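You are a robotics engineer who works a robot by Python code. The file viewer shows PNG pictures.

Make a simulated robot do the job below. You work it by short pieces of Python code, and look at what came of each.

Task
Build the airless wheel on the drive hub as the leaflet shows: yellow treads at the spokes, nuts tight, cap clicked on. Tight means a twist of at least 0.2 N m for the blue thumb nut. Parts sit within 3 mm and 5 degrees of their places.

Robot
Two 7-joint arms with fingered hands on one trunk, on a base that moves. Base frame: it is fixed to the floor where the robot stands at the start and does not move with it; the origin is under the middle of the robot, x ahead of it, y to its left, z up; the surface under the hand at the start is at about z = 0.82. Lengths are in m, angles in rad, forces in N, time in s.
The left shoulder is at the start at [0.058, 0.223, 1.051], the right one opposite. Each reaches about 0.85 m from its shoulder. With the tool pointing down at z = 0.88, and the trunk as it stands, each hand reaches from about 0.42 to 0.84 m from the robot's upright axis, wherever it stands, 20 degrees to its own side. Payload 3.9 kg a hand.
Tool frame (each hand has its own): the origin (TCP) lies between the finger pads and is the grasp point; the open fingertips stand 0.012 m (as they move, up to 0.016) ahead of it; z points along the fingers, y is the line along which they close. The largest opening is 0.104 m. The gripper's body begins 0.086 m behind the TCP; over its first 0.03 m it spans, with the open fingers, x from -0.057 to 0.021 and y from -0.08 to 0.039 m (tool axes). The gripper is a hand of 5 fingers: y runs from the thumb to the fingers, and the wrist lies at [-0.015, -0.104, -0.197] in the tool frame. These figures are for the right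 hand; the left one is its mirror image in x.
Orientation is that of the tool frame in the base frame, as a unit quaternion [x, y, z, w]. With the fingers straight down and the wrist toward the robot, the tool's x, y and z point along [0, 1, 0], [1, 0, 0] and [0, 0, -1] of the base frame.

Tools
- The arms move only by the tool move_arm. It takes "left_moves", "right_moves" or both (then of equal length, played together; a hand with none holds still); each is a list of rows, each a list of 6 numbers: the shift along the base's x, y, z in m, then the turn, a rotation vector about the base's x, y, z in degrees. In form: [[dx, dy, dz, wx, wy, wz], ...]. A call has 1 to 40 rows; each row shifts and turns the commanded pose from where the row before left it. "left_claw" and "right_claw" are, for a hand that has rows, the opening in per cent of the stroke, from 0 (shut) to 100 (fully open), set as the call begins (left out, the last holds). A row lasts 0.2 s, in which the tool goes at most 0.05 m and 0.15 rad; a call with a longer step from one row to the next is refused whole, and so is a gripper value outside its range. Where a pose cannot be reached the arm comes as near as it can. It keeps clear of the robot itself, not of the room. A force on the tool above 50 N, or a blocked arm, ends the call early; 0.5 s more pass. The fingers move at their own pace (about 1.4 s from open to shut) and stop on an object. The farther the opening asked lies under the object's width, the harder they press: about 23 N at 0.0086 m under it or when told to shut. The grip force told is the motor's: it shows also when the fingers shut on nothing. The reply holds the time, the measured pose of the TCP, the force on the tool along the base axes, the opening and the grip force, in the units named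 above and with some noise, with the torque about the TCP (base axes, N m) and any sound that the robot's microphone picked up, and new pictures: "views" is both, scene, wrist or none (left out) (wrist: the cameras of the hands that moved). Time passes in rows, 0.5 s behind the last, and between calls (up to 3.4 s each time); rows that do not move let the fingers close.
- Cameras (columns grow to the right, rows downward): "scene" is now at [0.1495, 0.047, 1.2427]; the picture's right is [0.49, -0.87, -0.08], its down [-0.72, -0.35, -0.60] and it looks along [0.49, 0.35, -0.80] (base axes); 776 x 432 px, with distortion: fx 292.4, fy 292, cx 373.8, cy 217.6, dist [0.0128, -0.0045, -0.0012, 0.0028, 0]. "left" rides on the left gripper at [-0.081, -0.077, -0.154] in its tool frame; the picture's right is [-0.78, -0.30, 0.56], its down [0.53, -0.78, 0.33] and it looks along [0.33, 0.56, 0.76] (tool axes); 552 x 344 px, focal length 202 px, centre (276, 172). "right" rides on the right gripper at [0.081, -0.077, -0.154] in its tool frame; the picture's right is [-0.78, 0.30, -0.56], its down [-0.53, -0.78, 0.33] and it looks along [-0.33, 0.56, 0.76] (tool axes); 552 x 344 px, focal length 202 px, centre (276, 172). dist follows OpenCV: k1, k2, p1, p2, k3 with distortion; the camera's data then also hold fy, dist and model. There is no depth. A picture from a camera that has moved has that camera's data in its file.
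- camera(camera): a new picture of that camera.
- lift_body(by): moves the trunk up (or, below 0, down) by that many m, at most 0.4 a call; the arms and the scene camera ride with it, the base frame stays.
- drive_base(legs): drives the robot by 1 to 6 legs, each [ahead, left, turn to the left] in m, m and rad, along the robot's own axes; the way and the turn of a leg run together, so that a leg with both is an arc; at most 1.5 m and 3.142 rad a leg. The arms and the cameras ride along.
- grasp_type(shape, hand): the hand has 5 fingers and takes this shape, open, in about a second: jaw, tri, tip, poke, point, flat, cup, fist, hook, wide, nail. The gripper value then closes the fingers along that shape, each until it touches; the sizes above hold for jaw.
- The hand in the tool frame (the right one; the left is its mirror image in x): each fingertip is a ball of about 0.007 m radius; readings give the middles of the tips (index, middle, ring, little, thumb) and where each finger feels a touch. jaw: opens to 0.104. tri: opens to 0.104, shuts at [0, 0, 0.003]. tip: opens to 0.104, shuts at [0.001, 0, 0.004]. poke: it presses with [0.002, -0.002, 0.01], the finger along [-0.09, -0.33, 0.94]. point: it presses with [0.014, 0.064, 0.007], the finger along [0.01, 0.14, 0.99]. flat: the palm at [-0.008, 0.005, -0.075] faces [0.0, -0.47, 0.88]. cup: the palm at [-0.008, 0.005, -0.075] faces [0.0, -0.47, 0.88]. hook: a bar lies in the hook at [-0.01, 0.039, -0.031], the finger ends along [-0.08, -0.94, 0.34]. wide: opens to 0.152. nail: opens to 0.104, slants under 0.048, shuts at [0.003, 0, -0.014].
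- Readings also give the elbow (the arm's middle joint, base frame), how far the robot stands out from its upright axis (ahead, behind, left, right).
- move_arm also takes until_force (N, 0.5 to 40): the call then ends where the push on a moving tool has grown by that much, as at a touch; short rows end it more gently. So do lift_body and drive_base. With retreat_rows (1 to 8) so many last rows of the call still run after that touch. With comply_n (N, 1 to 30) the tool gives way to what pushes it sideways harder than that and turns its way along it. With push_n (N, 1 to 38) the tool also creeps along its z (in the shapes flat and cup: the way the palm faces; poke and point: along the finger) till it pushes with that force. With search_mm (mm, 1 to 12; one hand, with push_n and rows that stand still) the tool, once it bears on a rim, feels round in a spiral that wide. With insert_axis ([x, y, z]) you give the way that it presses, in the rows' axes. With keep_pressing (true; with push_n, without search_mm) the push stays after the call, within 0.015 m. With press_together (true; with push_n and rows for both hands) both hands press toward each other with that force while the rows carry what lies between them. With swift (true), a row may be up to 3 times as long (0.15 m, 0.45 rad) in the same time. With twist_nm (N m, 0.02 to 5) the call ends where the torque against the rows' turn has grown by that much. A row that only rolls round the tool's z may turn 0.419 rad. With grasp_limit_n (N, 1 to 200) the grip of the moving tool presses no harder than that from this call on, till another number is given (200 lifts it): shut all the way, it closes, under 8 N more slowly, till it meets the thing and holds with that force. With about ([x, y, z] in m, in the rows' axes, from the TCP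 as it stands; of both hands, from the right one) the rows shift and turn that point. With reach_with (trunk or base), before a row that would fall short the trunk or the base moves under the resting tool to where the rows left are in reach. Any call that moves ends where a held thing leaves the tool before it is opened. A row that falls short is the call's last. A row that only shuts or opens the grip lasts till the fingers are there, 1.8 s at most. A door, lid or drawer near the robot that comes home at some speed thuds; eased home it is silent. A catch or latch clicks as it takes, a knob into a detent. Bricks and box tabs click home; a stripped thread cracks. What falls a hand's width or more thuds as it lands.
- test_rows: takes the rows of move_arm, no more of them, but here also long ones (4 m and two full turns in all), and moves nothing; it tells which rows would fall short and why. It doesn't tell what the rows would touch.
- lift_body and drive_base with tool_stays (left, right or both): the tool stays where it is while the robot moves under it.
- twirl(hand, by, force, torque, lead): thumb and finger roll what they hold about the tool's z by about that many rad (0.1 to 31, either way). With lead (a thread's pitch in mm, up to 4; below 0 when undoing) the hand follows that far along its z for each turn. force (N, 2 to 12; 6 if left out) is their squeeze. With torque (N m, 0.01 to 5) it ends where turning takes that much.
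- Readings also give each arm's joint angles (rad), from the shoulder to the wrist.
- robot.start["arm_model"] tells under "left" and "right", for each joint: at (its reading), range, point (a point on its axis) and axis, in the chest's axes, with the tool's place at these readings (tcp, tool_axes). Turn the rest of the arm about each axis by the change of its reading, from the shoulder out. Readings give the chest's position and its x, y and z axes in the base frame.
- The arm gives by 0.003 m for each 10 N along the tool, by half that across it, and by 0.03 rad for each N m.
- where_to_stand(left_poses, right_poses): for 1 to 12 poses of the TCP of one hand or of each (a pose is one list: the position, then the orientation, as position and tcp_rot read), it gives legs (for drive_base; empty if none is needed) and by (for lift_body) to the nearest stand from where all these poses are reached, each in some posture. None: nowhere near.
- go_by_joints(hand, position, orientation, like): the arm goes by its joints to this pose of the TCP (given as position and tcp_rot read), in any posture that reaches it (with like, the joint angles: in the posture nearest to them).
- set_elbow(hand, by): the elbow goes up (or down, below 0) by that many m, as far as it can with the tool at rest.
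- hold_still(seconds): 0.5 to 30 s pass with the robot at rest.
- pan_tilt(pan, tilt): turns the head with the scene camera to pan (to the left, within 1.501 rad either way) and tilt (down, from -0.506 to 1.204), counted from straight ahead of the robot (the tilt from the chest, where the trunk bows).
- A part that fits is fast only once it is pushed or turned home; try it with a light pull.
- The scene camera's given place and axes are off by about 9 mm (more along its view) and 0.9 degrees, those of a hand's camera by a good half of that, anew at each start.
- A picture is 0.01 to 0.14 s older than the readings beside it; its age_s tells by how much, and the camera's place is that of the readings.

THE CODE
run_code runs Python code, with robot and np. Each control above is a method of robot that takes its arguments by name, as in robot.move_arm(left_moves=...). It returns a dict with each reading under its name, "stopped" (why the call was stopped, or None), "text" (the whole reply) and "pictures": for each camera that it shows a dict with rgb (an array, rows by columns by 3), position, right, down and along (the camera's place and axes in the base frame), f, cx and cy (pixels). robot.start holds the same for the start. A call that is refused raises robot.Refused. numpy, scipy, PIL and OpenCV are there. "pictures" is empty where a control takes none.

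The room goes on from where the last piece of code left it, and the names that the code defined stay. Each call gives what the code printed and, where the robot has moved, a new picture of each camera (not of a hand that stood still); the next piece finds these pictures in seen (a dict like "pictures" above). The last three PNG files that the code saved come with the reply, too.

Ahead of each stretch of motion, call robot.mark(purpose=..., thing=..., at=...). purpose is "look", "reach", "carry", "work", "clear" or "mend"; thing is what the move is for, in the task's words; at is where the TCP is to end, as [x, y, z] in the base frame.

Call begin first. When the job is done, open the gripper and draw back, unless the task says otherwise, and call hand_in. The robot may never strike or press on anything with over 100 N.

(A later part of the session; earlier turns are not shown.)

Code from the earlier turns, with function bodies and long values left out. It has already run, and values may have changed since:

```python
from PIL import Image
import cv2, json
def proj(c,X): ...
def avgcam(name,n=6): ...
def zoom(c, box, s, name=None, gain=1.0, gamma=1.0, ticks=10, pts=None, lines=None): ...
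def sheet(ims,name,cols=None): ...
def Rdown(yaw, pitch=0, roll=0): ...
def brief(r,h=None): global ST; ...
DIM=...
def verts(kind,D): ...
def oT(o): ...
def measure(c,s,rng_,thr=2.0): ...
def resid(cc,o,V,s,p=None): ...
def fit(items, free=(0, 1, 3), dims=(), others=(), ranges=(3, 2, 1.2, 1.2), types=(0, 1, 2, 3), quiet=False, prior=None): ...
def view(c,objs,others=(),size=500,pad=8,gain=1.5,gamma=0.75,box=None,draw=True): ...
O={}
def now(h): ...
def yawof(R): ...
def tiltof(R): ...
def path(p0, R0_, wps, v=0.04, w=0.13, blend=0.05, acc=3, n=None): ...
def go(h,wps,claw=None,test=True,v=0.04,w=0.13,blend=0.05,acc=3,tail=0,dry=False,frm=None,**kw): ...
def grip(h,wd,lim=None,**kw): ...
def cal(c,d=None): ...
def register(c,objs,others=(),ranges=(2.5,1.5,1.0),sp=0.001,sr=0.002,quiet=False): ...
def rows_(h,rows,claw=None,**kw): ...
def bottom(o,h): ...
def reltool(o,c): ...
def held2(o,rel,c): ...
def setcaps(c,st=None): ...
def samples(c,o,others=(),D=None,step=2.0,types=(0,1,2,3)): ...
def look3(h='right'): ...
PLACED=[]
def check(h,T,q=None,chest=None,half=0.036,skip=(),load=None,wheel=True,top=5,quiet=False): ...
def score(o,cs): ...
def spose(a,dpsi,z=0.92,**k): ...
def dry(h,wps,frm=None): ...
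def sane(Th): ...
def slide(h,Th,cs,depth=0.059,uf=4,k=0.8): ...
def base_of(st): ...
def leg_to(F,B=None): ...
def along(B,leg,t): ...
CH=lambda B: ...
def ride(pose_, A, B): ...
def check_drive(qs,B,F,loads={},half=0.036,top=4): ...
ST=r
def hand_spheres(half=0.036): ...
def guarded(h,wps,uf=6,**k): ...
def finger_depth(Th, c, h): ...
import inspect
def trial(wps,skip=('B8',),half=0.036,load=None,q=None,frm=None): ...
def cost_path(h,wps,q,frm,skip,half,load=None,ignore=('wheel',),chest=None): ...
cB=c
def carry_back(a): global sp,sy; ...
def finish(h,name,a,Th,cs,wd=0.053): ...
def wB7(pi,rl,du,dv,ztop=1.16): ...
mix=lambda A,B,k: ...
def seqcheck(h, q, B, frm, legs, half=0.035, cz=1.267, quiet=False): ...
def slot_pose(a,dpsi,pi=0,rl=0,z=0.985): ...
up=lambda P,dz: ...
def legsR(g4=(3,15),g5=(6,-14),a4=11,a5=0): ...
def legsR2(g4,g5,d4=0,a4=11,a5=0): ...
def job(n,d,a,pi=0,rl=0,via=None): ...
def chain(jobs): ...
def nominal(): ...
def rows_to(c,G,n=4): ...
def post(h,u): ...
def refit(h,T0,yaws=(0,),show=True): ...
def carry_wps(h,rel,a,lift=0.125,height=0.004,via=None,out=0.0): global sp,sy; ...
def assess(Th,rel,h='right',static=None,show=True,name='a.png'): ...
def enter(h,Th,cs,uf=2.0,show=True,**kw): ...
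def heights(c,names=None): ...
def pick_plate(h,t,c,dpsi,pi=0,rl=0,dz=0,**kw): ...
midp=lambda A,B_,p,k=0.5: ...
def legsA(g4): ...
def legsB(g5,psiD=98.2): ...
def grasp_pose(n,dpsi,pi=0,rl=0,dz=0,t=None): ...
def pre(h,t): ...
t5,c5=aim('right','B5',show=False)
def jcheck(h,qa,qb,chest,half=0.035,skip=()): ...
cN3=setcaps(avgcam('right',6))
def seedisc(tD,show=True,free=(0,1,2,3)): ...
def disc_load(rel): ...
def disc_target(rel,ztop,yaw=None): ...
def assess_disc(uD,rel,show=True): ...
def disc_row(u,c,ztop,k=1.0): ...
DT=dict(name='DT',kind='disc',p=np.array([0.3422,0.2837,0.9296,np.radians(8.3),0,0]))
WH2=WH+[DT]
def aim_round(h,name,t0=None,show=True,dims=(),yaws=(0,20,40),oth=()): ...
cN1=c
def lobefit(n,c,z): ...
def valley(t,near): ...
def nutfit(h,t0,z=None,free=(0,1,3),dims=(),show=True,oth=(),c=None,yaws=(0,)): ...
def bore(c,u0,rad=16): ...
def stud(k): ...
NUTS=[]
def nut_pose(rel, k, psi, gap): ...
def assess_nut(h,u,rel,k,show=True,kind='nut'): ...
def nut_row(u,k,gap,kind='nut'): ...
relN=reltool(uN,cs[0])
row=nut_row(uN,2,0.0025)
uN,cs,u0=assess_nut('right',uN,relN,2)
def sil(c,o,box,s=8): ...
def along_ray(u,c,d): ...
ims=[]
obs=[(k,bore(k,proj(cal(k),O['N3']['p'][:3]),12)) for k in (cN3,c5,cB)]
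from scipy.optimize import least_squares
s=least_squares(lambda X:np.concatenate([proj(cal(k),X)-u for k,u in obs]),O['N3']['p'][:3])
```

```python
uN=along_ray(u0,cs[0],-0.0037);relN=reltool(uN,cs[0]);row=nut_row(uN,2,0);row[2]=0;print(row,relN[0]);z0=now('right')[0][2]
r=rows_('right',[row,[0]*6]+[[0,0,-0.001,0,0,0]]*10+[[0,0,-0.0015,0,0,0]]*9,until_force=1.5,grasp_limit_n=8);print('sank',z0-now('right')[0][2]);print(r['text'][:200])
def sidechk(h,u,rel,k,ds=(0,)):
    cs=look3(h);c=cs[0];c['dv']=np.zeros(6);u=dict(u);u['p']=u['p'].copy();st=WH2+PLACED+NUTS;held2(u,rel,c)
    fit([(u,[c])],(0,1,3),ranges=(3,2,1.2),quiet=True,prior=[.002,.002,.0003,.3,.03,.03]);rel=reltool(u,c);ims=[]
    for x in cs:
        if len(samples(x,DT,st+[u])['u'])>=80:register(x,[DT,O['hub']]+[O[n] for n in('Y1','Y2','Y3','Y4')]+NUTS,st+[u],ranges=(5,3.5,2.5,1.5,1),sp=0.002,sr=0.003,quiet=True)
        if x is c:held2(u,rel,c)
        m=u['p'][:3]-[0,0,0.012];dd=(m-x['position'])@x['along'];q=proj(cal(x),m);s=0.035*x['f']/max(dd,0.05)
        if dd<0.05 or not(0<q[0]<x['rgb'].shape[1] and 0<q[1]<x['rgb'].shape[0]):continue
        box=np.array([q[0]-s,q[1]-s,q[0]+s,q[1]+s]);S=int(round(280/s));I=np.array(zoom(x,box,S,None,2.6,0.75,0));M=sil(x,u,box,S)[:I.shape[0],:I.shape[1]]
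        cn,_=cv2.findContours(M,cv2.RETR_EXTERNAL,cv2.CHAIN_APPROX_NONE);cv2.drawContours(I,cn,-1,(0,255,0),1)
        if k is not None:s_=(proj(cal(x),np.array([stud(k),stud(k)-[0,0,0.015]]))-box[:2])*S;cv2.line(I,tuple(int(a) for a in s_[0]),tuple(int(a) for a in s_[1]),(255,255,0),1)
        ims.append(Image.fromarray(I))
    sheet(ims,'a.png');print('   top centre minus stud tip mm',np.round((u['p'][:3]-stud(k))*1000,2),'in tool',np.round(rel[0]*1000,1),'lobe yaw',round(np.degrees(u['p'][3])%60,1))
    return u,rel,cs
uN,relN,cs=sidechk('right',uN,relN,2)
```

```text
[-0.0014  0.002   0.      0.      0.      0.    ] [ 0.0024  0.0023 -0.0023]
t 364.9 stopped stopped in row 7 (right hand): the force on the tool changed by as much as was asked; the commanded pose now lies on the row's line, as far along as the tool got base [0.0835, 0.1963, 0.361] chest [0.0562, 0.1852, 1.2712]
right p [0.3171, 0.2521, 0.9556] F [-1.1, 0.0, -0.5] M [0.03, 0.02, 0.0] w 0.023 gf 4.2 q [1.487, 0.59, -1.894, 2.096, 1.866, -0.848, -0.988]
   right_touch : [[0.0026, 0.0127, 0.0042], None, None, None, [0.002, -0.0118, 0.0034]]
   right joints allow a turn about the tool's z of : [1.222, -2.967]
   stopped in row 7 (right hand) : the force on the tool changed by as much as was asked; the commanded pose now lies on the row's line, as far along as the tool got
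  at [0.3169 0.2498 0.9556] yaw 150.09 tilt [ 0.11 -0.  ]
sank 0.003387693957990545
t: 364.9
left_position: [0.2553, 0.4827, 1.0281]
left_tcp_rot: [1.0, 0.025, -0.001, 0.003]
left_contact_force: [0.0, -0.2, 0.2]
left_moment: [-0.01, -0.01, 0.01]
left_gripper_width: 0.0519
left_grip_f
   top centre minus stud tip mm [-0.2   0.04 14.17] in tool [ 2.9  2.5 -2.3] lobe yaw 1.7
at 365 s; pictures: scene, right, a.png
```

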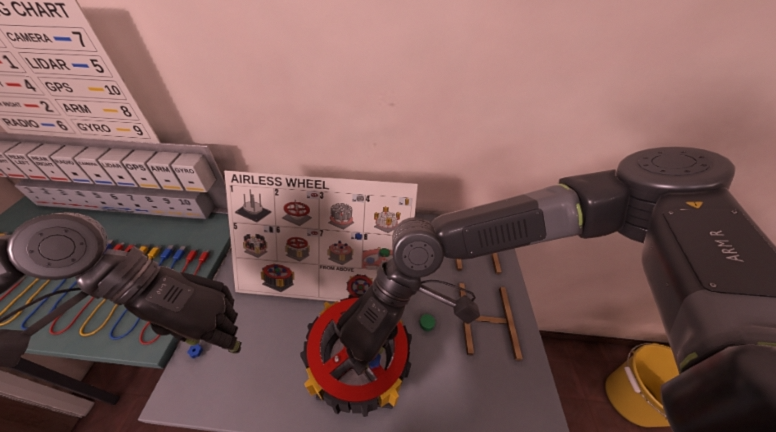

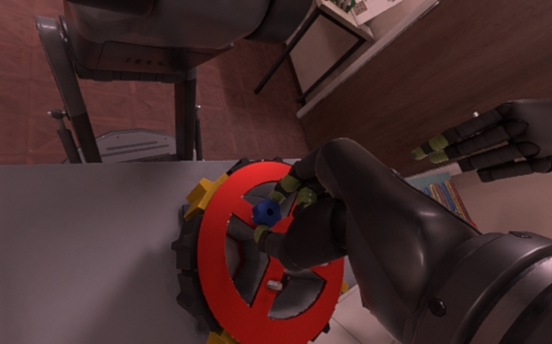

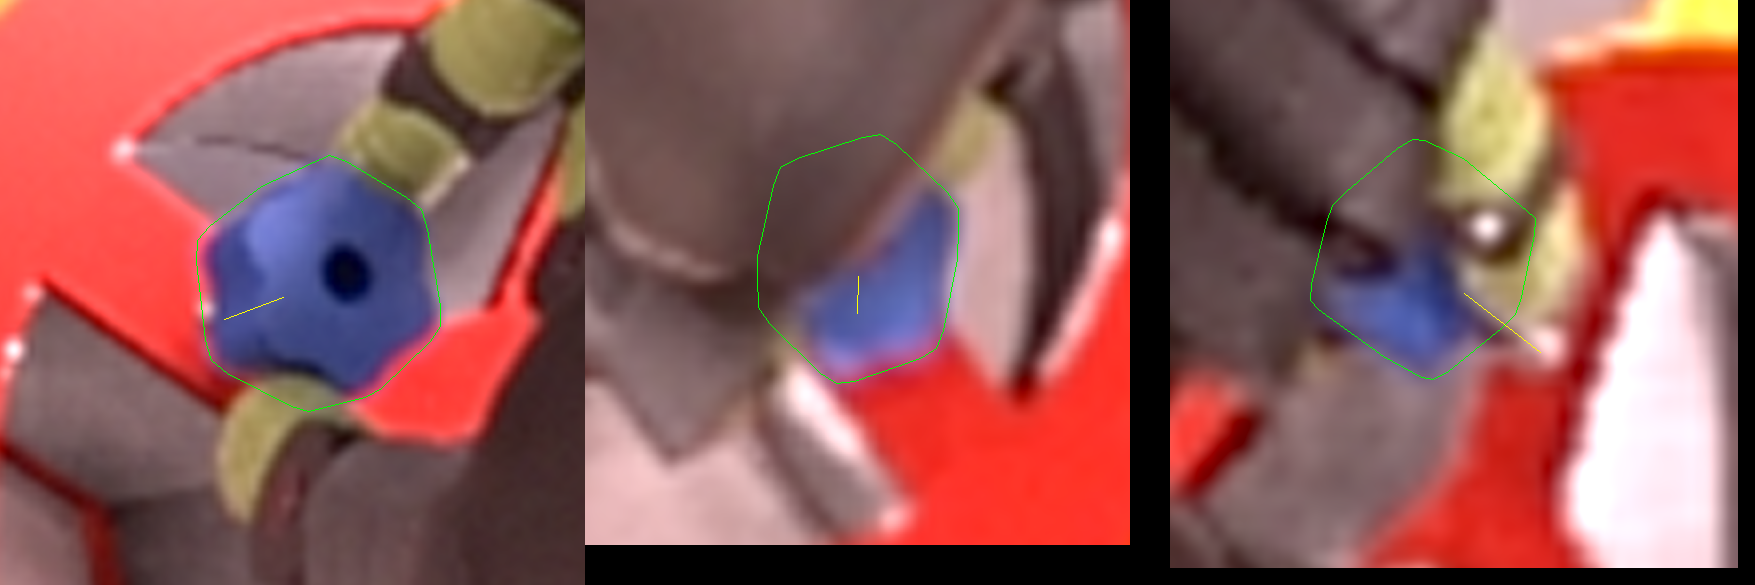

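```python
robot.mark(purpose='work',thing='blue thumb nut',at=[float(x) for x in now('right')[0]-[0,0,0.012]])
z0=now('right')[0][2]
r=rows_('right',[[0,0,-0.001,0,0,0]]*14,until_force=3.0);print('sank',z0-now('right')[0][2]);print([l for l in r['text'].split('\n') if 'sound' in l or 'click' in l or 'heard' in l])
uN,relN,cs=sidechk('right',uN,relN,2)
```

```text
t 368.0 stopped stopped in row 13 (right hand): the force on the tool changed by as much as was asked; the commanded pose now lies on the row's line, as far along as the tool got base [0.0835, 0.1964, 0.361] chest [0.0562, 0.1853, 1.2712]
right p [0.3187, 0.2523, 0.9465] F [-1.2, 1.1, 0.3] M [0.05, 0.01, 0.0] w 0.0227 gf 5.7 q [1.464, 0.583, -1.901, 2.079, 1.848, -0.84, -0.995]
   right_touch : [[0.0016, 0.0135, 0.0039], None, None, None, [0.0018, -0.0112, 0.0021]]
   right joints allow a turn about the tool's z of : [1.571, -2.967]
   stopped in row 13 (right hand) : the force on the tool changed by as much as was asked; the commanded pose now lies on the row's line, as far along as the tool got
  at [0.3181 0.252  0.9454] yaw 150.06 tilt [ 0.12 -0.17]
sank 0.010155654628808963
[]
   top centre minus stud tip mm [-0.89  1.21  3.76] in tool [ 3.4  3.3 -2.3] lobe yaw 57.2
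at 368 s; pictures: scene, right, a.png
```

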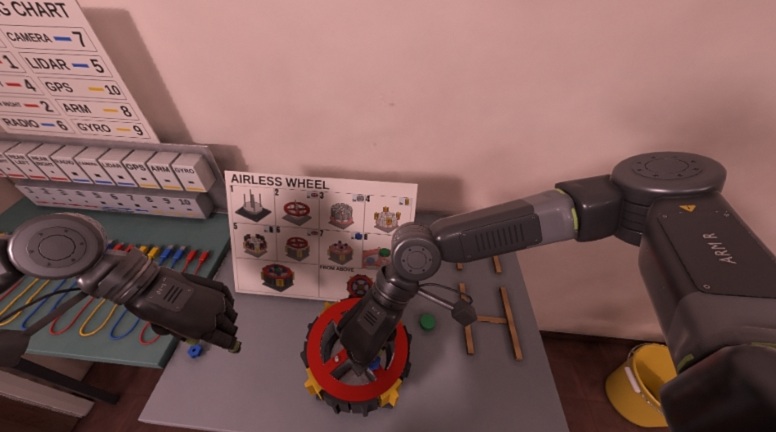

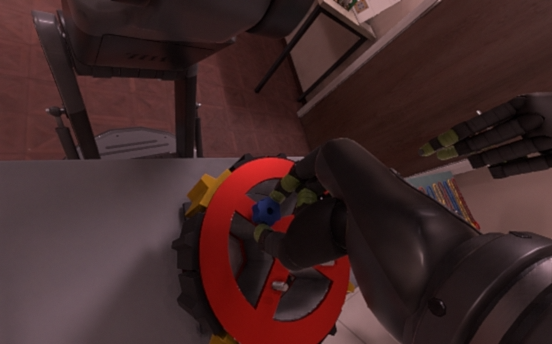

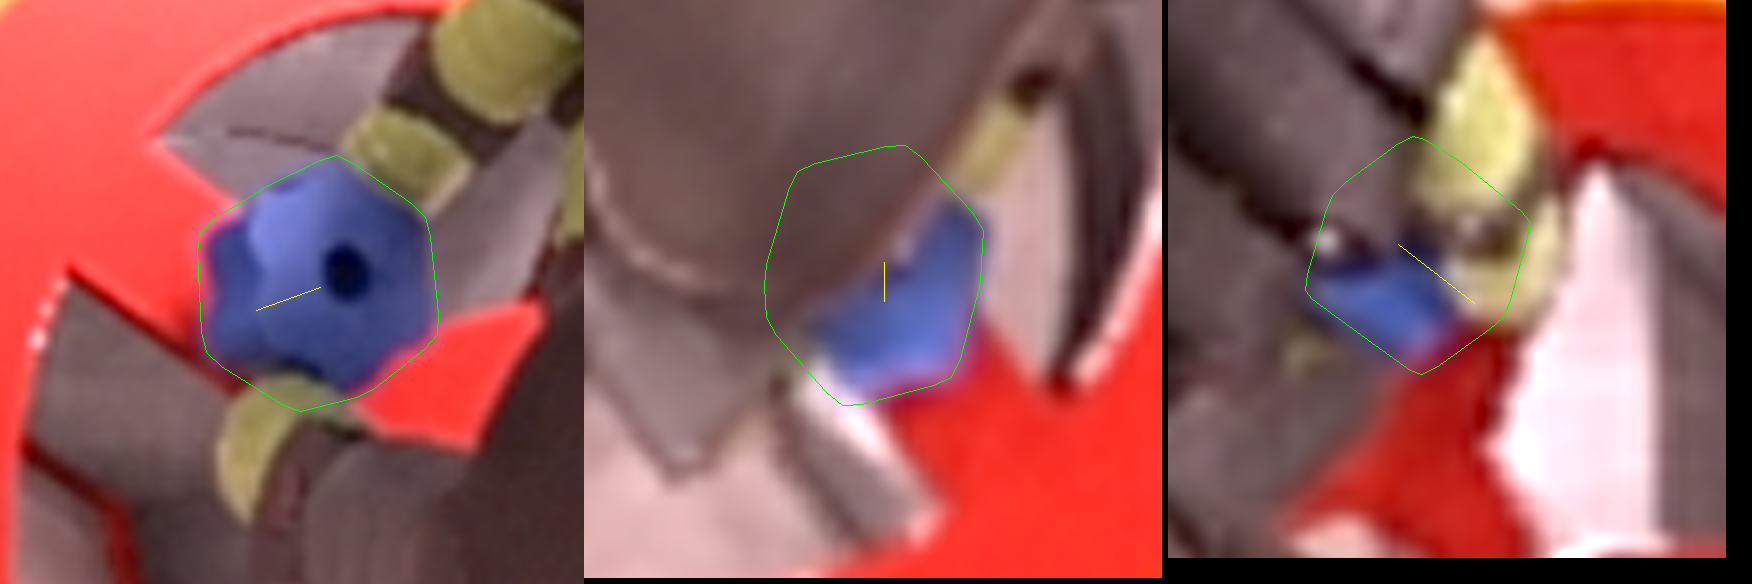

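```python
r=robot.twirl(hand='right',by=12.6,force=6,torque=0.3,lead=1.25);brief(r,'right');print(r['text'][-700:])
```

```text
t 402.1 stopped None base [0.0836, 0.1963, 0.361] chest [0.0564, 0.1851, 1.2712]
right p [0.3187, 0.2521, 0.9431] F [-1.2, 0.2, 0.4] M [0.0, 0.02, -0.01] w 0.0304 gf 0.0 q [1.459, 0.583, -1.902, 2.075, 1.843, -0.838, -0.998]
   fingers rolled : 12.566
   strokes : 17
.4]
right_moment: [0.0, 0.02, -0.01]
right_gripper_width: 0.0304
right_grip_force: 0.0
right_shape: tip
right_fingertips: [[0.005, 0.0214, 0.0042], [-0.0091, -0.0026, -0.0499], [-0.0246, -0.006, -0.0564], [-0.036, -0.0071, -0.0638], [-0.005, -0.0198, 0.0028]]
right_joint angles: [1.459, 0.583, -1.902, 2.075, 1.843, -0.838, -0.998]
right_elbow: [0.4964, -0.0653, 1.2315]
trunk travel left (down, up): [-0.386, 0.006]
robot x, y, heading: [0.0836, 0.1963, 0.361]
stands out: [0.376, 0.305, 0.605, 0.457]
chest position: [0.0564, 0.1851, 1.2712]
chest axes: [[0.9369, 0.3496, -0.0011], [-0.3496, 0.9369, -0.001], [0.0007, 0.0013, 1.0]]
head pan, tilt: [-0.12, 0.799]
fingers rolled: 12.566
strokes: 17
at 402 s; pictures: scene, right
```

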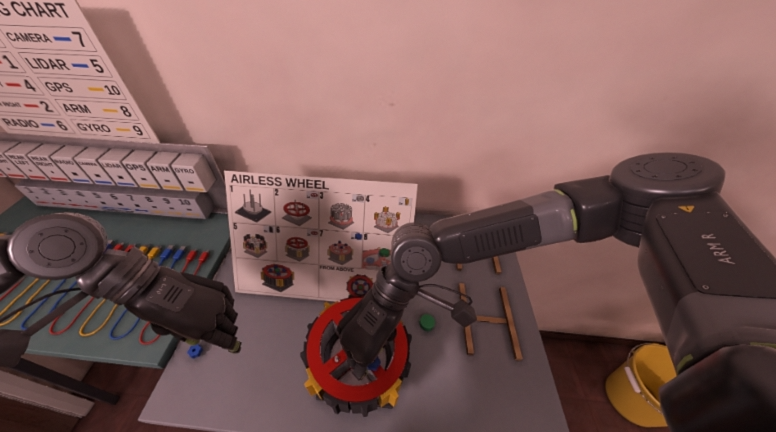

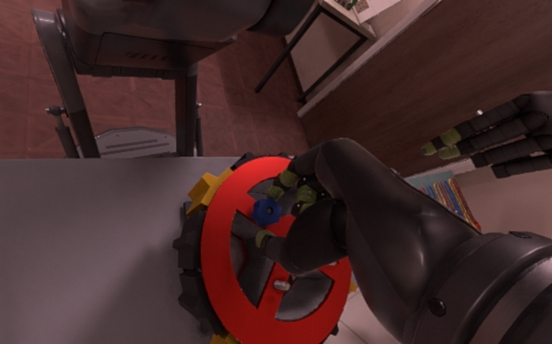

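```python
def nut_on_stud(h,k,z0,show=True):
    cs=look3(h);c=cs[0];st=WH2+PLACED+NUTS;u=dict(name='nut',kind='nut',p=np.r_[stud(k)[:2],z0,0,0,0]);out=[];ims=[];best=[]
    for x in cs:
        if len(samples(x,DT,st+[u])['u'])>=80:register(x,[DT,O['hub']]+[O[n] for n in('Y1','Y2','Y3','Y4')]+NUTS,st+[u],ranges=(5,3.5,2.5,1.5,1),sp=0.002,sr=0.003,quiet=True)
    for y_ in (0,20,40):
      for dz in (-0.002,0.002):
        t=dict(u);t['p']=u['p'].copy();t['p'][3]=np.radians(y_);t['p'][2]+=dz
        fit([(t,[c])],(2,3),ranges=(3,2),quiet=True);fit([(t,[c])],(0,1,2,3),ranges=(1.5,1,1),quiet=True,prior=[.0002,.0002,.01,1,1,1])
        s=measure(c,samples(c,t,[]),1.0);g=s['g']>0.3;best.append((np.mean(np.minimum(np.abs(resid(cal(c),t,verts('nut',DIM),s)),0.8)*g+0.8*~g),t))
    best.sort(key=lambda x:x[0]);u=best[0][1]
    print('   top minus stud tip mm',np.round((u['p'][:3]-stud(k))*1000,2),'lobe yaw',round(np.degrees(u['p'][3])%60,1),'score',round(best[0][0],2),'in tool',np.round(reltool(u,c)[0]*1000,1))
    if show:
        for x in cs:
            m=u['p'][:3]-[0,0,0.008];dd=(m-x['position'])@x['along'];q=proj(cal(x),m);s=0.03*x['f']/max(dd,0.05)
            if dd>0.05 and 0<q[0]<x['rgb'].shape[1] and 0<q[1]<x['rgb'].shape[0]:ims.append(view(x,[u],size=600,box=(q[0]-s,q[1]-s,q[0]+s,q[1]+s),gain=2.6))
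        sheet(ims,'a.png')
    return u,cs
csb=cs
tb=dict(uN);tb['p']=np.r_[stud(2)[:2],uN['p'][2:]];fit([(tb,[csb[0]])],(0,1,2,3),ranges=(1.5,1,1),quiet=True,prior=[.0002,.0002,.01,1,1,1]);print('before',np.round((tb['p'][:3]-stud(2))*1000,2))
uN,cs=nut_on_stud('right',2,0.946)
```

```text
before [-1.56  3.68 -0.16]
   top minus stud tip mm [-1.33  3.42 -2.34] lobe yaw 39.9 score 0.25 in tool [1.6 5.4 1.2]
at 402 s; pictures: a.png
```

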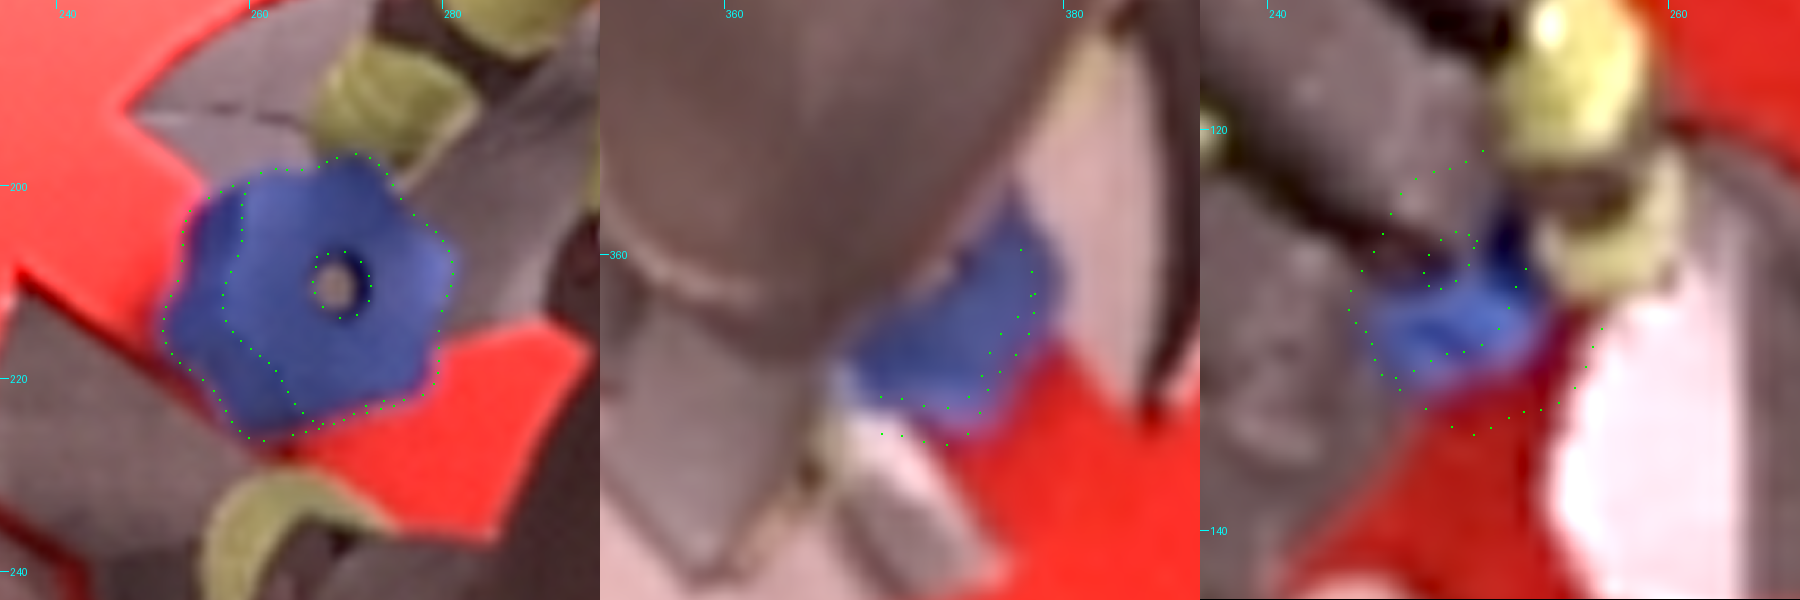

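```python
DIM.update(nR=0.0134,nr=0.0111,nh=0.003)
r=robot.twirl(hand='right',by=20,force=6,torque=0.3,lead=1.1);brief(r,'right');print(r['text'][-300:])
src=inspect.getsource(nut_on_stud).replace("fit([(t,[c])],(0,1,2,3),ranges=(1.5,1,1),quiet=True,prior=[.0002,.0002,.01,1,1,1])","fit([(t,[c])],(0,1,2,3),ranges=(1.5,1,1),quiet=True,prior=[.00008,.00008,.01,1,1,1])");exec(src)
uN,cs=nut_on_stud('right',2,0.944)
```

```text
t 468.1 stopped None base [0.0835, 0.1964, 0.361] chest [0.056, 0.1848, 1.2716]
right p [0.3215, 0.2401, 0.9435] F [-0.3, 0.5, 0.6] M [-0.01, 0.02, 0.02] w 0.0307 gf 0.0 q [0.927, 0.744, -1.58, 2.51, 0.431, -1.267, 0.904]
   left_mean force : [-0.11, -0.23, -0.16]
   right_mean force : [0.57, 0.33, 0.08]
   right_touch : [[0.0015, 0.0165, 0.0039], None, None, None, None]
   fingers rolled : 10.28
   strokes : 17
): [-0.387, 0.004]
robot x, y, heading: [0.0835, 0.1964, 0.361]
stands out: [0.365, 0.305, 0.604, 0.492]
chest position: [0.056, 0.1848, 1.2716]
chest axes: [[0.9369, 0.3496, -0.0007], [-0.3496, 0.9369, -0.0009], [0.0003, 0.0011, 1.0]]
head pan, tilt: [-0.12, 0.799]
fingers rolled: 10.28
strokes: 17
   top minus stud tip mm [-0.01  0.67  0.62] lobe yaw 39.4 score 0.33 in tool [ 8.3  7.1 -1.1]
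at 468 s; pictures: scene, right, a.png
```

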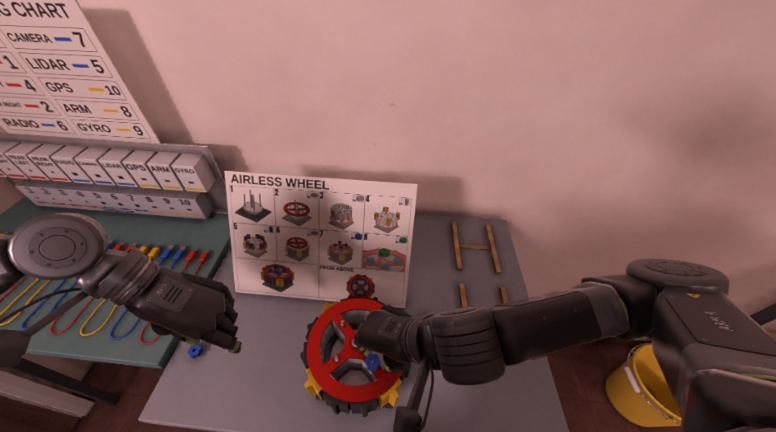

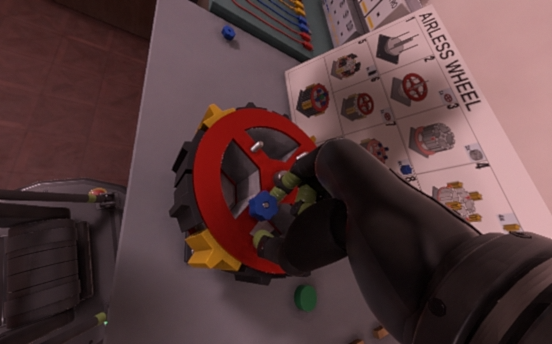

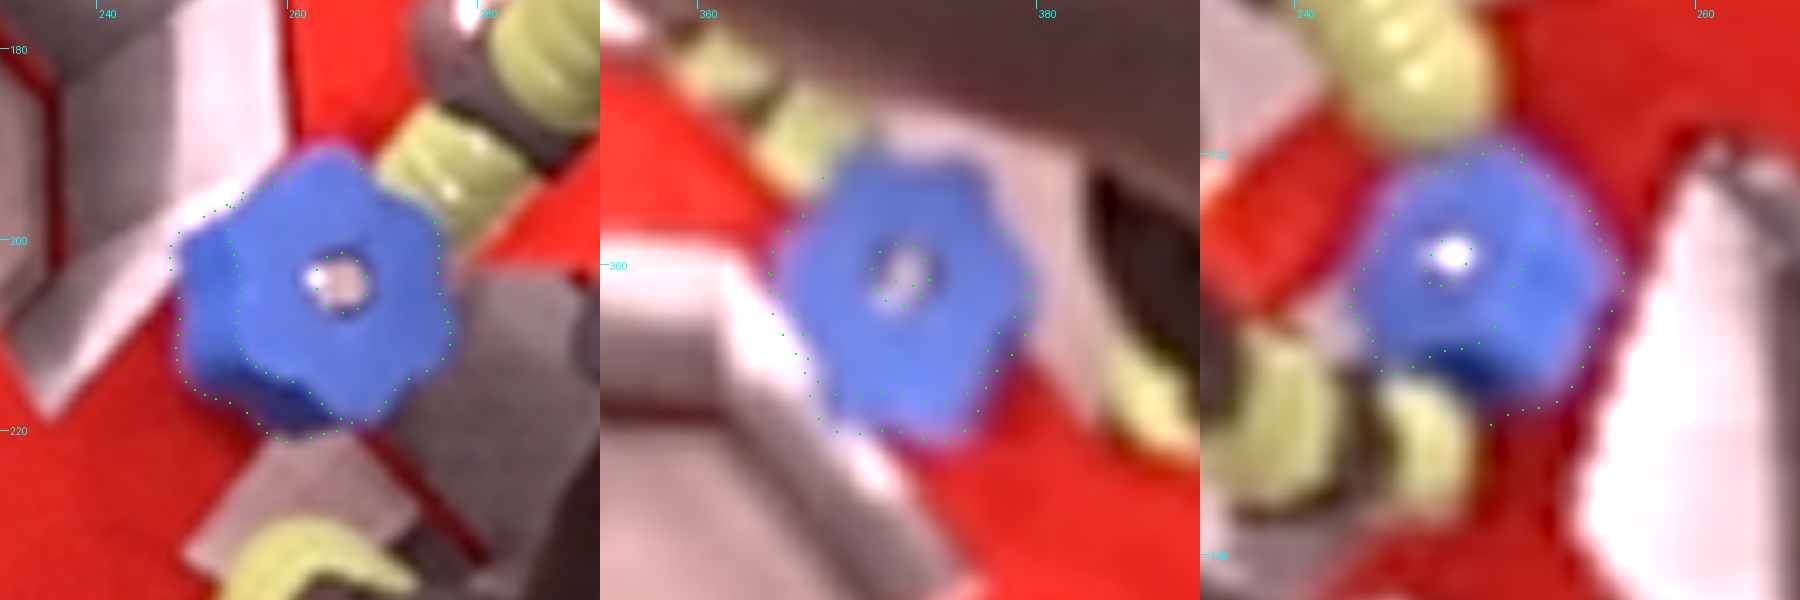

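```python
print(r['text']);print(yawof(now('right')[1]),tiltof(now('right')[1]))
```

```text
t: 468.1
left_position: [0.2552, 0.4824, 1.0282]
left_tcp_rot: [1.0, 0.025, -0.001, 0.003]
left_contact_force: [-0.2, -0.2, -0.1]
left_mean force: [-0.11, -0.23, -0.16]
left_moment: [0.03, 0.03, -0.02]
left_gripper_width: 0.0519
left_grip_force: 0.1
left_shape: tip
left_fingertips: [[-0.0005, 0.0328, 0.0037], [0.0083, -0.004, -0.0471], [0.0251, -0.0071, -0.0555], [0.0358, -0.0081, -0.0625], [-0.0003, -0.0341, 0.0029]]
left_joint angles: [1.623, 1.306, -1.805, 2.239, 2.054, -1.077, -1.131]
left_elbow: [0.0046, 0.7361, 1.2734]
right_position: [0.3215, 0.2401, 0.9435]
right_tcp_rot: [0.169, 0.986, -0.001, 0.002]
right_contact_force: [-0.3, 0.5, 0.6]
right_mean force: [0.57, 0.33, 0.08]
right_moment: [-0.01, 0.02, 0.02]
right_gripper_width: 0.0307
right_grip_force: 0.0
right_shape: tip
right_fingertips: [[0.0001, 0.0228, 0.0042], [-0.0081, -0.0032, -0.05], [-0.025, -0.007, -0.0564], [-0.0366, -0.0074, -0.062], [-0.0009, -0.0224, 0.002]]
right_touch: [[0.0015, 0.0165, 0.0039], -, -, -, -]
right_joint angles: [0.927, 0.744, -1.58, 2.51, 0.431, -1.267, 0.904]
right_elbow: [0.4333, -0.1325, 1.121]
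trunk travel left (down, up): [-0.387, 0.004]
robot x, y, heading: [0.0835, 0.1964, 0.361]
stands out: [0.365, 0.305, 0.604, 0.492]
chest position: [0.056, 0.1848, 1.2716]
chest axes: [[0.9369, 0.3496, -0.0007], [-0.3496, 0.9369, -0.0009], [0.0003, 0.0011, 1.0]]
head pan, tilt: [-0.12, 0.799]
fingers rolled: 10.28
strokes: 17
70.59740432342494 [-0.0308 -0.2761]
at 468 s; pictures: none, as the robot has not moved
```

```python
p0,R0=now('right');pN=stud(2);psi=159.4
def tri_pose(k,psi,z=0.9425,off=(0,0,0)): R=Rdown(psi);return (np.r_[stud(k)[:2],z]-R@[0,0.002,0]+off,R)
G=tri_pose(2,psi);w=[(p0+[0,0,0.024],R0),up(G,0.026)]
rows,T=path(p0,R0,w,blend=0.01);o,Q,E=check('right',T,half=0.02,wheel=False);dry('right',w+[G,(G[0],Rdown(psi-45))])
robot.mark(purpose='work',thing='blue thumb nut',at=[float(x) for x in G[0]])
r=go('right',w,claw=0.036,blend=0.01)
r=robot.grasp_type(shape='tri',hand='right');brief(r,'right')
r=rows_('right',[[0]*6],claw=0.038)
uN,cs=nut_on_stud('right',2,0.945)
```

```text
check right [(112, 'tip-table', 0), (132, 'hand-table', 0), (165, 'hand-leaflet', 1), (173, 'tip-K', 0), (178, 'arm-leaflet', 15)] ikerr 12.3 q_end [ 1.38  0.58 -1.72  2.06  1.88 -1.07 -1.1 ] margin 0.0 j 4
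right hand would fall short: row 1, 2 (row 1: joint 4 at its end (1 is at the shoulder); short by 0.022 m and 0.0 rad; another posture of the arm reaches the last pose; with reach_with the robot looks for a place from which the rows are in reach)
TEST right hand would fall short: row 1, 2 (row 1: joint 4 at its end (1 is at the shoulder); short by 0.011 m and 0.0 rad; another posture of the arm reaches the last pose; with reach_with the robot looks for a place from which the rows are in reach)
right fingertips at the last pose, as now bent (base frame): [[0.296, 0.256, 0.964], [0.323, 0.254, 1.017], [0.332, 0.269, 1.024], [0.337, 0.279, 1.03], [0.338, 0.241, 0.966]]
Traceback (most recent call last):
  File "code171", line 6, in <module>
    r=go('right',w,claw=0.036,blend=0.01)
  File "code20", line 8, in go
    if 'every row is in reach' not in t:print('TEST',t);raise RuntimeError('rows fall short')
                                                        ^^^^^^^^^^^^^^^^^^^^^^^^^^^^^^^^^^^^^
RuntimeError: rows fall short
at 468 s; pictures: scene
```

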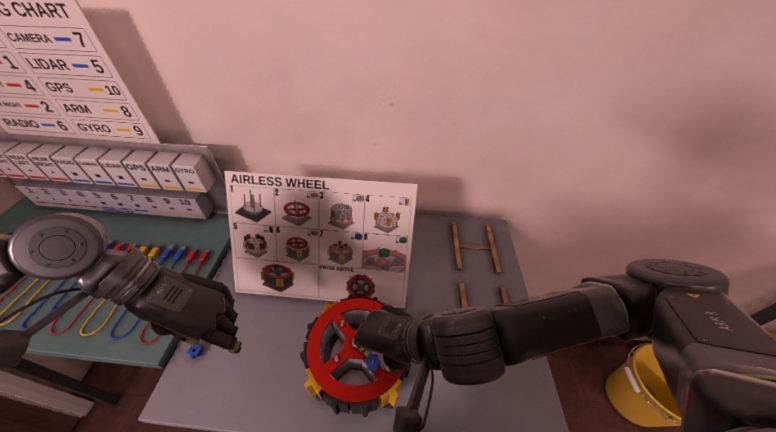

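```python
w=[(np.r_[stud(2)[:2]+[0.002,0],p0[2]+0.005],Rdown(95)),up(G,0.026)]
dry('right',w+[G,(G[0],Rdown(psi-45))])
r=go('right',w,claw=0.038,blend=0.02)
r=robot.grasp_type(shape='tri',hand='right');brief(r,'right')
r=rows_('right',[[0]*6],claw=0.038)
uN,cs=nut_on_stud('right',2,0.945);print(np.array(r['right_fingertips']))
```

```text
every row is in reach
t 471.4 stopped None base [0.0835, 0.1963, 0.361] chest [0.0564, 0.1852, 1.2716]
right p [0.3161, 0.248, 0.9678] F [-0.9, 0.0, -0.4] M [-0.01, 0.0, 0.0] w 0.0355 gf 0.0 q [1.365, 0.588, -1.707, 2.066, 1.871, -1.075, -1.098]
   right joints allow a turn about the tool's z of : [1.222, -2.793]
  at [0.3162 0.246  0.9674] err mm [-1.1 -1.  -1.1] rot err [ 0.05  0.25 -0.28] rows 14
t 472.3 stopped None base [0.0835, 0.1963, 0.361] chest [0.0564, 0.1851, 1.2716]
right p [0.3161, 0.2479, 0.9676] F [-0.3, 0.0, 0.4] M [-0.01, 0.0, -0.01] w 0.0947 gf 0.1 q [1.365, 0.588, -1.709, 2.066, 1.871, -1.075, -1.094]
t 474.5 stopped None base [0.0835, 0.1963, 0.361] chest [0.0564, 0.1851, 1.2716]
right p [0.3162, 0.2479, 0.9676] F [-0.1, -0.5, -0.3] M [0.01, 0.0, 0.02] w 0.0352 gf 0.1 q [1.365, 0.588, -1.707, 2.066, 1.871, -1.075, -1.094]
   left_mean force : [-0.05, -0.05, -0.01]
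   right_mean force : [0.03, 0.03, 0.01]
   right joints allow a turn about the tool's z of : [1.222, -2.793]
  at [0.3162 0.2459 0.9672] yaw 159.0 tilt [0.03 0.23]
   top minus stud tip mm [0.01 0.01 2.56] lobe yaw 43.3 score 0.39 in tool [-1.   3.7 20.6]
[[ 0.008   0.0248  0.0033]
 [-0.0088  0.0247  0.0038]
 [-0.0249 -0.0068 -0.0551]
 [-0.0366 -0.0074 -0.062 ]
 [ 0.     -0.0259  0.0027]]
at 475 s; pictures: scene, right, a.png
```

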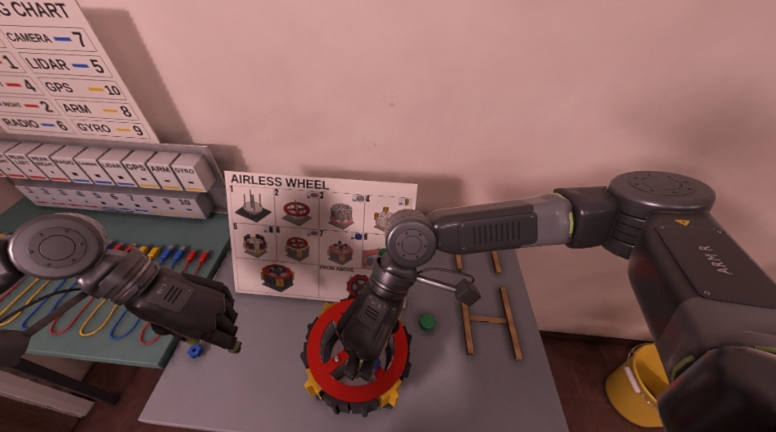

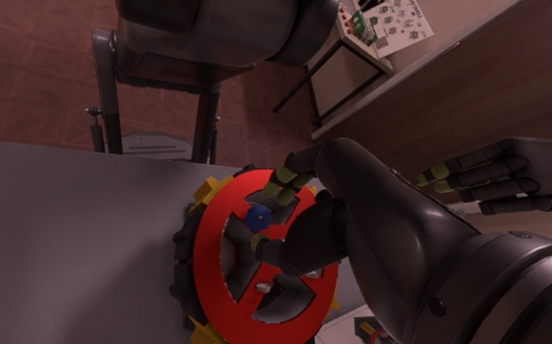

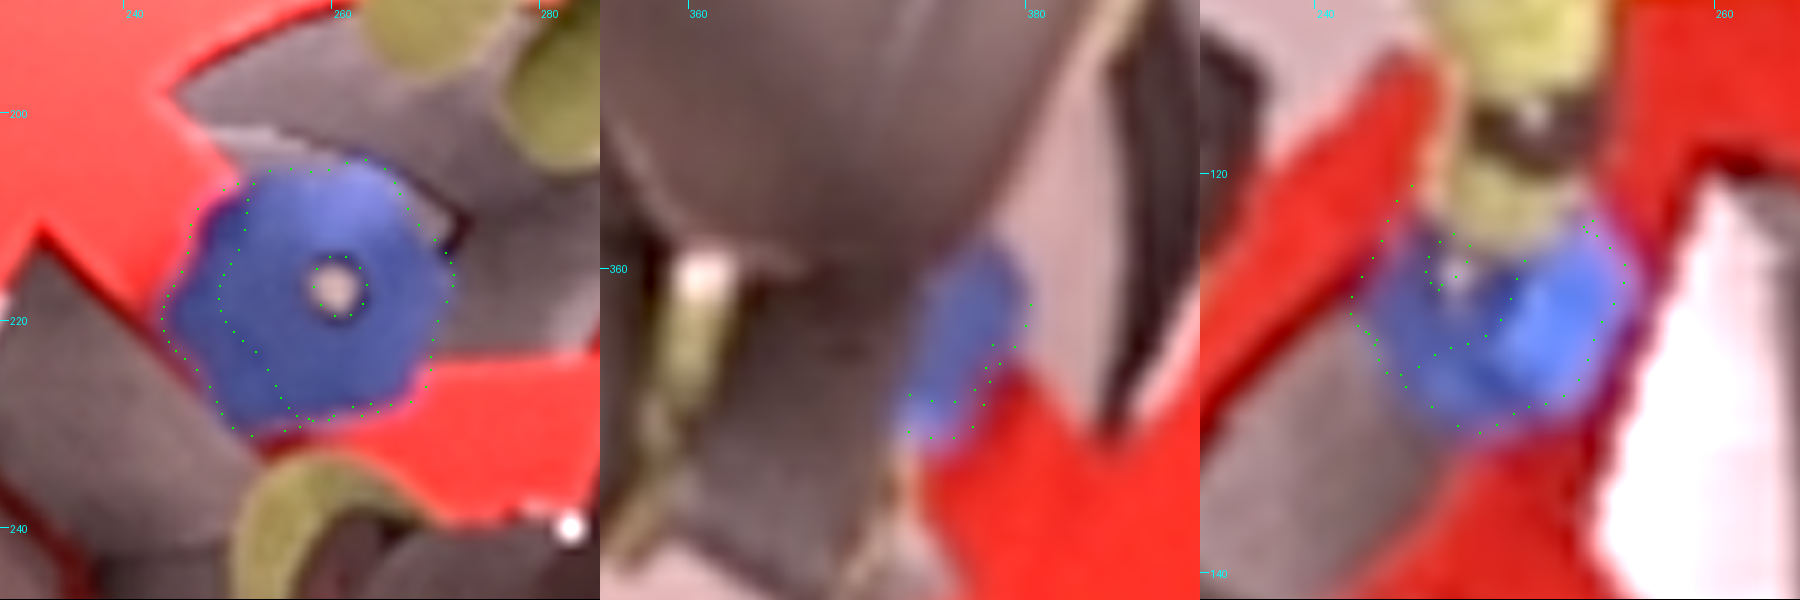

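```python
p,R=now('right');d=R@np.array([-0.0015,0,0])+[0,0,0.9425-p[2]]
r=rows_('right',[np.r_[d*k,0,0,2*k] for k in (0.2,0.3,0.3,0.2)]+[[0]*6],until_force=4)
r=grip('right',0.008,lim=20);print(r['right_touch'])
def lobe_now(h,k,u0,show=True):
    c=setcaps(avgcam(h,5));st=WH2+PLACED+NUTS;u=dict(u0);u['p']=u0['p'].copy()
    register(c,[DT,O['hub']]+[O[n] for n in('Y1','Y2','Y3','Y4')]+NUTS,st+[u],ranges=(5,3.5,2.5,1.5,1),sp=0.002,sr=0.003,quiet=True);best=[]
    for y_ in (0,-20,20):
        t=dict(u);t['p']=u['p'].copy();t['p'][3]+=np.radians(y_)
        fit([(t,[c])],(0,1),ranges=(3,2),quiet=True);fit([(t,[c])],(0,1,3),ranges=(2,1.2,1),quiet=True)
        s=measure(c,samples(c,t,[]),1.0);g=s['g']>0.3;best.append((np.mean(np.minimum(np.abs(resid(cal(c),t,verts('nut',DIM),s)),0.8)*g+0.8*~g),t))
    best.sort(key=lambda x:x[0]);u=best[0][1];print('   lobe yaw',round(np.degrees(u['p'][3])%60,1),'score',round(best[0][0],2),'hand yaw',round(yawof(now(h)[1]),1),'in tool',np.round(reltool(u,c)[0]*1000,1))
    if show:view(c,[u],size=700,pad=22,gain=2.6).save('a.png')
    return u,c
uN['p'][2]=0.9455;uN,c=lobe_now('right',2,uN)
```

```text
t 475.9 stopped None base [0.0835, 0.1963, 0.361] chest [0.0564, 0.1851, 1.2716]
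right p [0.3166, 0.2499, 0.9433] F [0.0, 0.5, 0.0] M [-0.01, 0.0, 0.01] w 0.0361 gf 0.0 q [1.319, 0.557, -1.731, 2.018, 1.84, -1.075, -1.15]
   right joints allow a turn about the tool's z of : [1.745, -2.793]
  at [0.317  0.2507 0.9432] yaw 161.07 tilt [-0.26 -0.01]
t 477.3 stopped None base [0.0835, 0.1964, 0.361] chest [0.0566, 0.1874, 1.2712]
right p [0.3175, 0.2508, 0.943] F [-0.8, 3.1, 0.4] M [0.04, 0.01, -0.07] w 0.0164 gf 20.5 q [1.319, 0.559, -1.731, 2.018, 1.838, -1.073, -1.15]
   left_mean force : [0.05, 0.02, 0.08]
   right_mean force : [-0.76, 1.36, -0.08]
   right_touch : [[0.0077, 0.0134, 0.004], [-0.0041, 0.0121, 0.0043], None, None, [0.001, -0.0108, 0.0027]]
   right joints allow a turn about the tool's z of : [1.745, -2.793]
[[ 0.0094  0.0165  0.0042]
 [-0.0084  0.0148  0.004 ]
 [ 0.0004 -0.0161  0.003 ]]
[[0.0077, 0.0134, 0.004], [-0.0041, 0.0121, 0.0043], None, None, [0.001, -0.0108, 0.0027]]
   lobe yaw 35.4 score 0.38 hand yaw 161.0 in tool [ 1.6  3.2 -1.8]
at 477 s; pictures: scene, right, a.png
```

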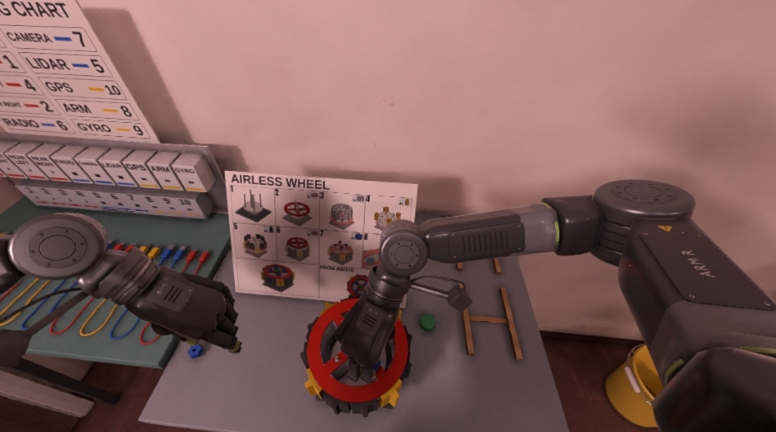

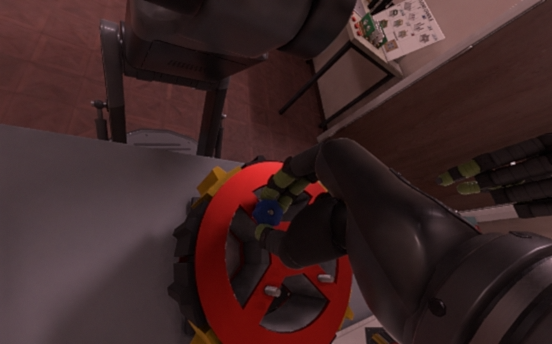

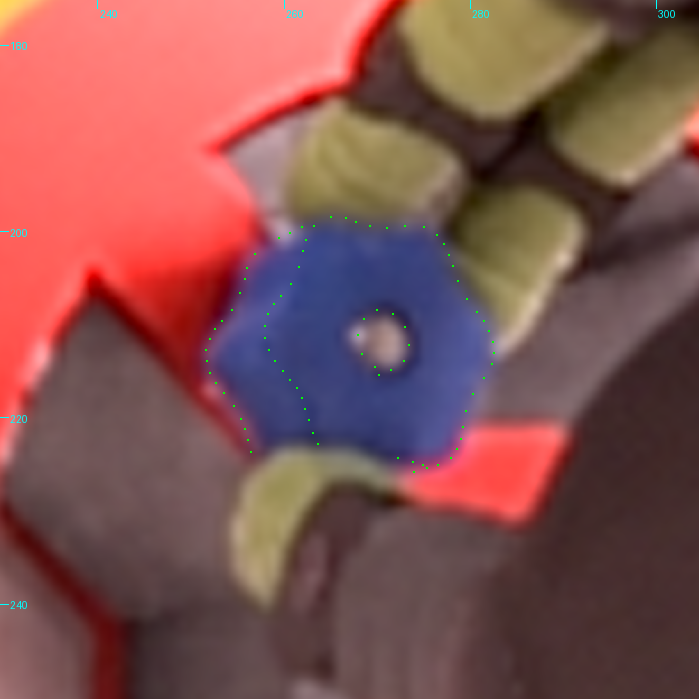

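```python
def Mz(h,n=1):
    return ST[h+'_moment'][2]
r=rows_('right',[[0,0,0,0,0,-2.5]]*18,twist_nm=0.28);print(np.array(r['right_fingertips'])[[0,1,4]])
uN,c=lobe_now('right',2,uN);print(c.keys())
```

```text
t 483.3 stopped None base [0.0835, 0.1963, 0.361] chest [0.0558, 0.1841, 1.2719]
right p [0.3161, 0.2471, 0.942] F [-1.9, 0.4, -0.1] M [0.0, 0.02, 0.2] w 0.0151 gf 19.8 q [1.265, 0.749, -1.766, 2.286, 1.21, -0.778, -0.122]
   right_touch : [[0.0069, 0.0126, 0.0037], [-0.0064, 0.0115, 0.0051], None, None, [0.0025, -0.0118, 0.003]]
   right joints allow a turn about the tool's z of : [0.873, -3.665]
  at [0.3155 0.2481 0.9426] yaw 116.63 tilt [0.1  0.08]
[[ 0.0088  0.016   0.0043]
 [-0.009   0.0155  0.0047]
 [ 0.0027 -0.0163  0.003 ]]
   lobe yaw 10.1 score 0.31 hand yaw 116.6 in tool [ 0.8  2.3 -2.2]
dict_keys(['position', 'right', 'down', 'along', 'f', 'cx', 'cy', 'age_s', 'rgb', 'rgbf', 'name', 'st', 'sts', 'spread', 'id', 'caps', 'mask', 'state', 'dv', 'lin'])
at 483 s; pictures: scene, right, a.png
```

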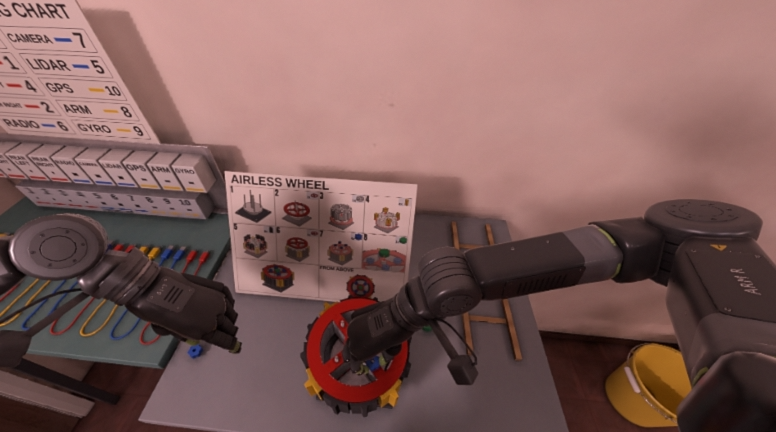

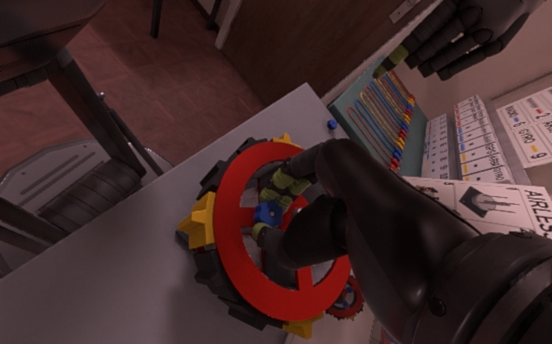

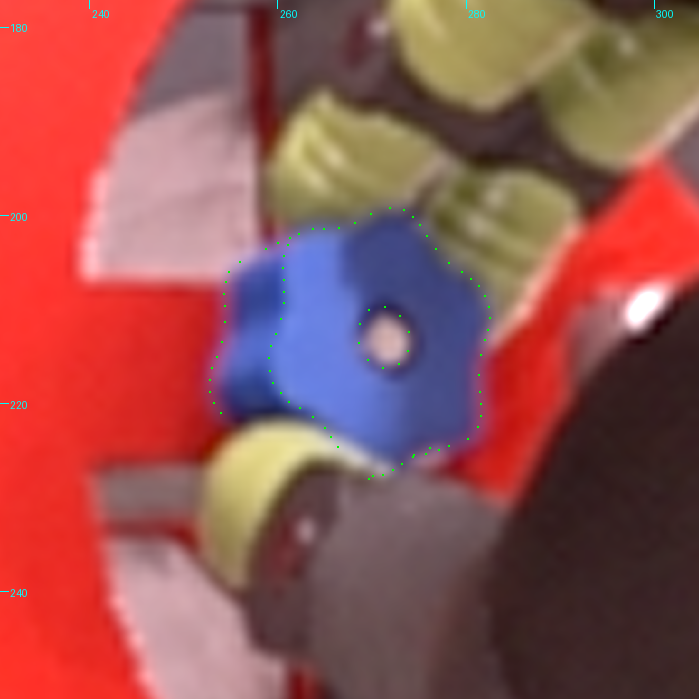

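```python
def torque(h,n=8):
    M=np.array([robot.camera(camera=h)[h+'_moment'] for i in range(n)]);print('   twist %.3f +- %.3f N m'%(M[:,2].mean(),M[:,2].std()/np.sqrt(n-1)));return M[:,2].mean()
m0=torque('right')
r=rows_('right',[[0,0,0,0,0,-2.5]]*10,claw=0.0,grasp_limit_n=24,twist_nm=max(0.06,0.29-m0));print(np.array(r['right_fingertips'])[[0,1,4]])
m1=torque('right');uN,c=lobe_now('right',2,uN)
```

```text
Traceback (most recent call last):
  File "code175", line 3, in <module>
    m0=torque('right')
  File "code175", line 2, in torque
    M=np.array([robot.camera(camera=h)[h+'_moment'] for i in range(n)]);print('   twist %.3f +- %.3f N m'%(M[:,2].mean(),M[:,2].std()/np.sqrt(n-1)));return M[:,2].mean()
                ~~~~~~~~~~~~~~~~~~~~~~^^^^^^^^^^^^^
KeyError: 'right_moment'
at 483 s; pictures: none, as the robot has not moved
```

```python
x=robot.camera(camera='right');print([k for k in x]);print(x['text'][:400])
def torque(h,n=4):
    M=[]
    for i in range(n):
        x=robot.hold_still(seconds=0.5);M.append(x[h+'_moment'])
    M=np.array(M);print('   twist',M[:,2],'mean %.3f'%M[:,2].mean(),'grip',x[h+'_grip_force']);return M[:,2].mean()
m0=torque('right',2)
```

```text
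['stopped', 'text', 'taken', 'pictures']
taken
   twist [0.21 0.2 ] mean 0.205 grip 20.0
at 484 s; pictures: scene
```

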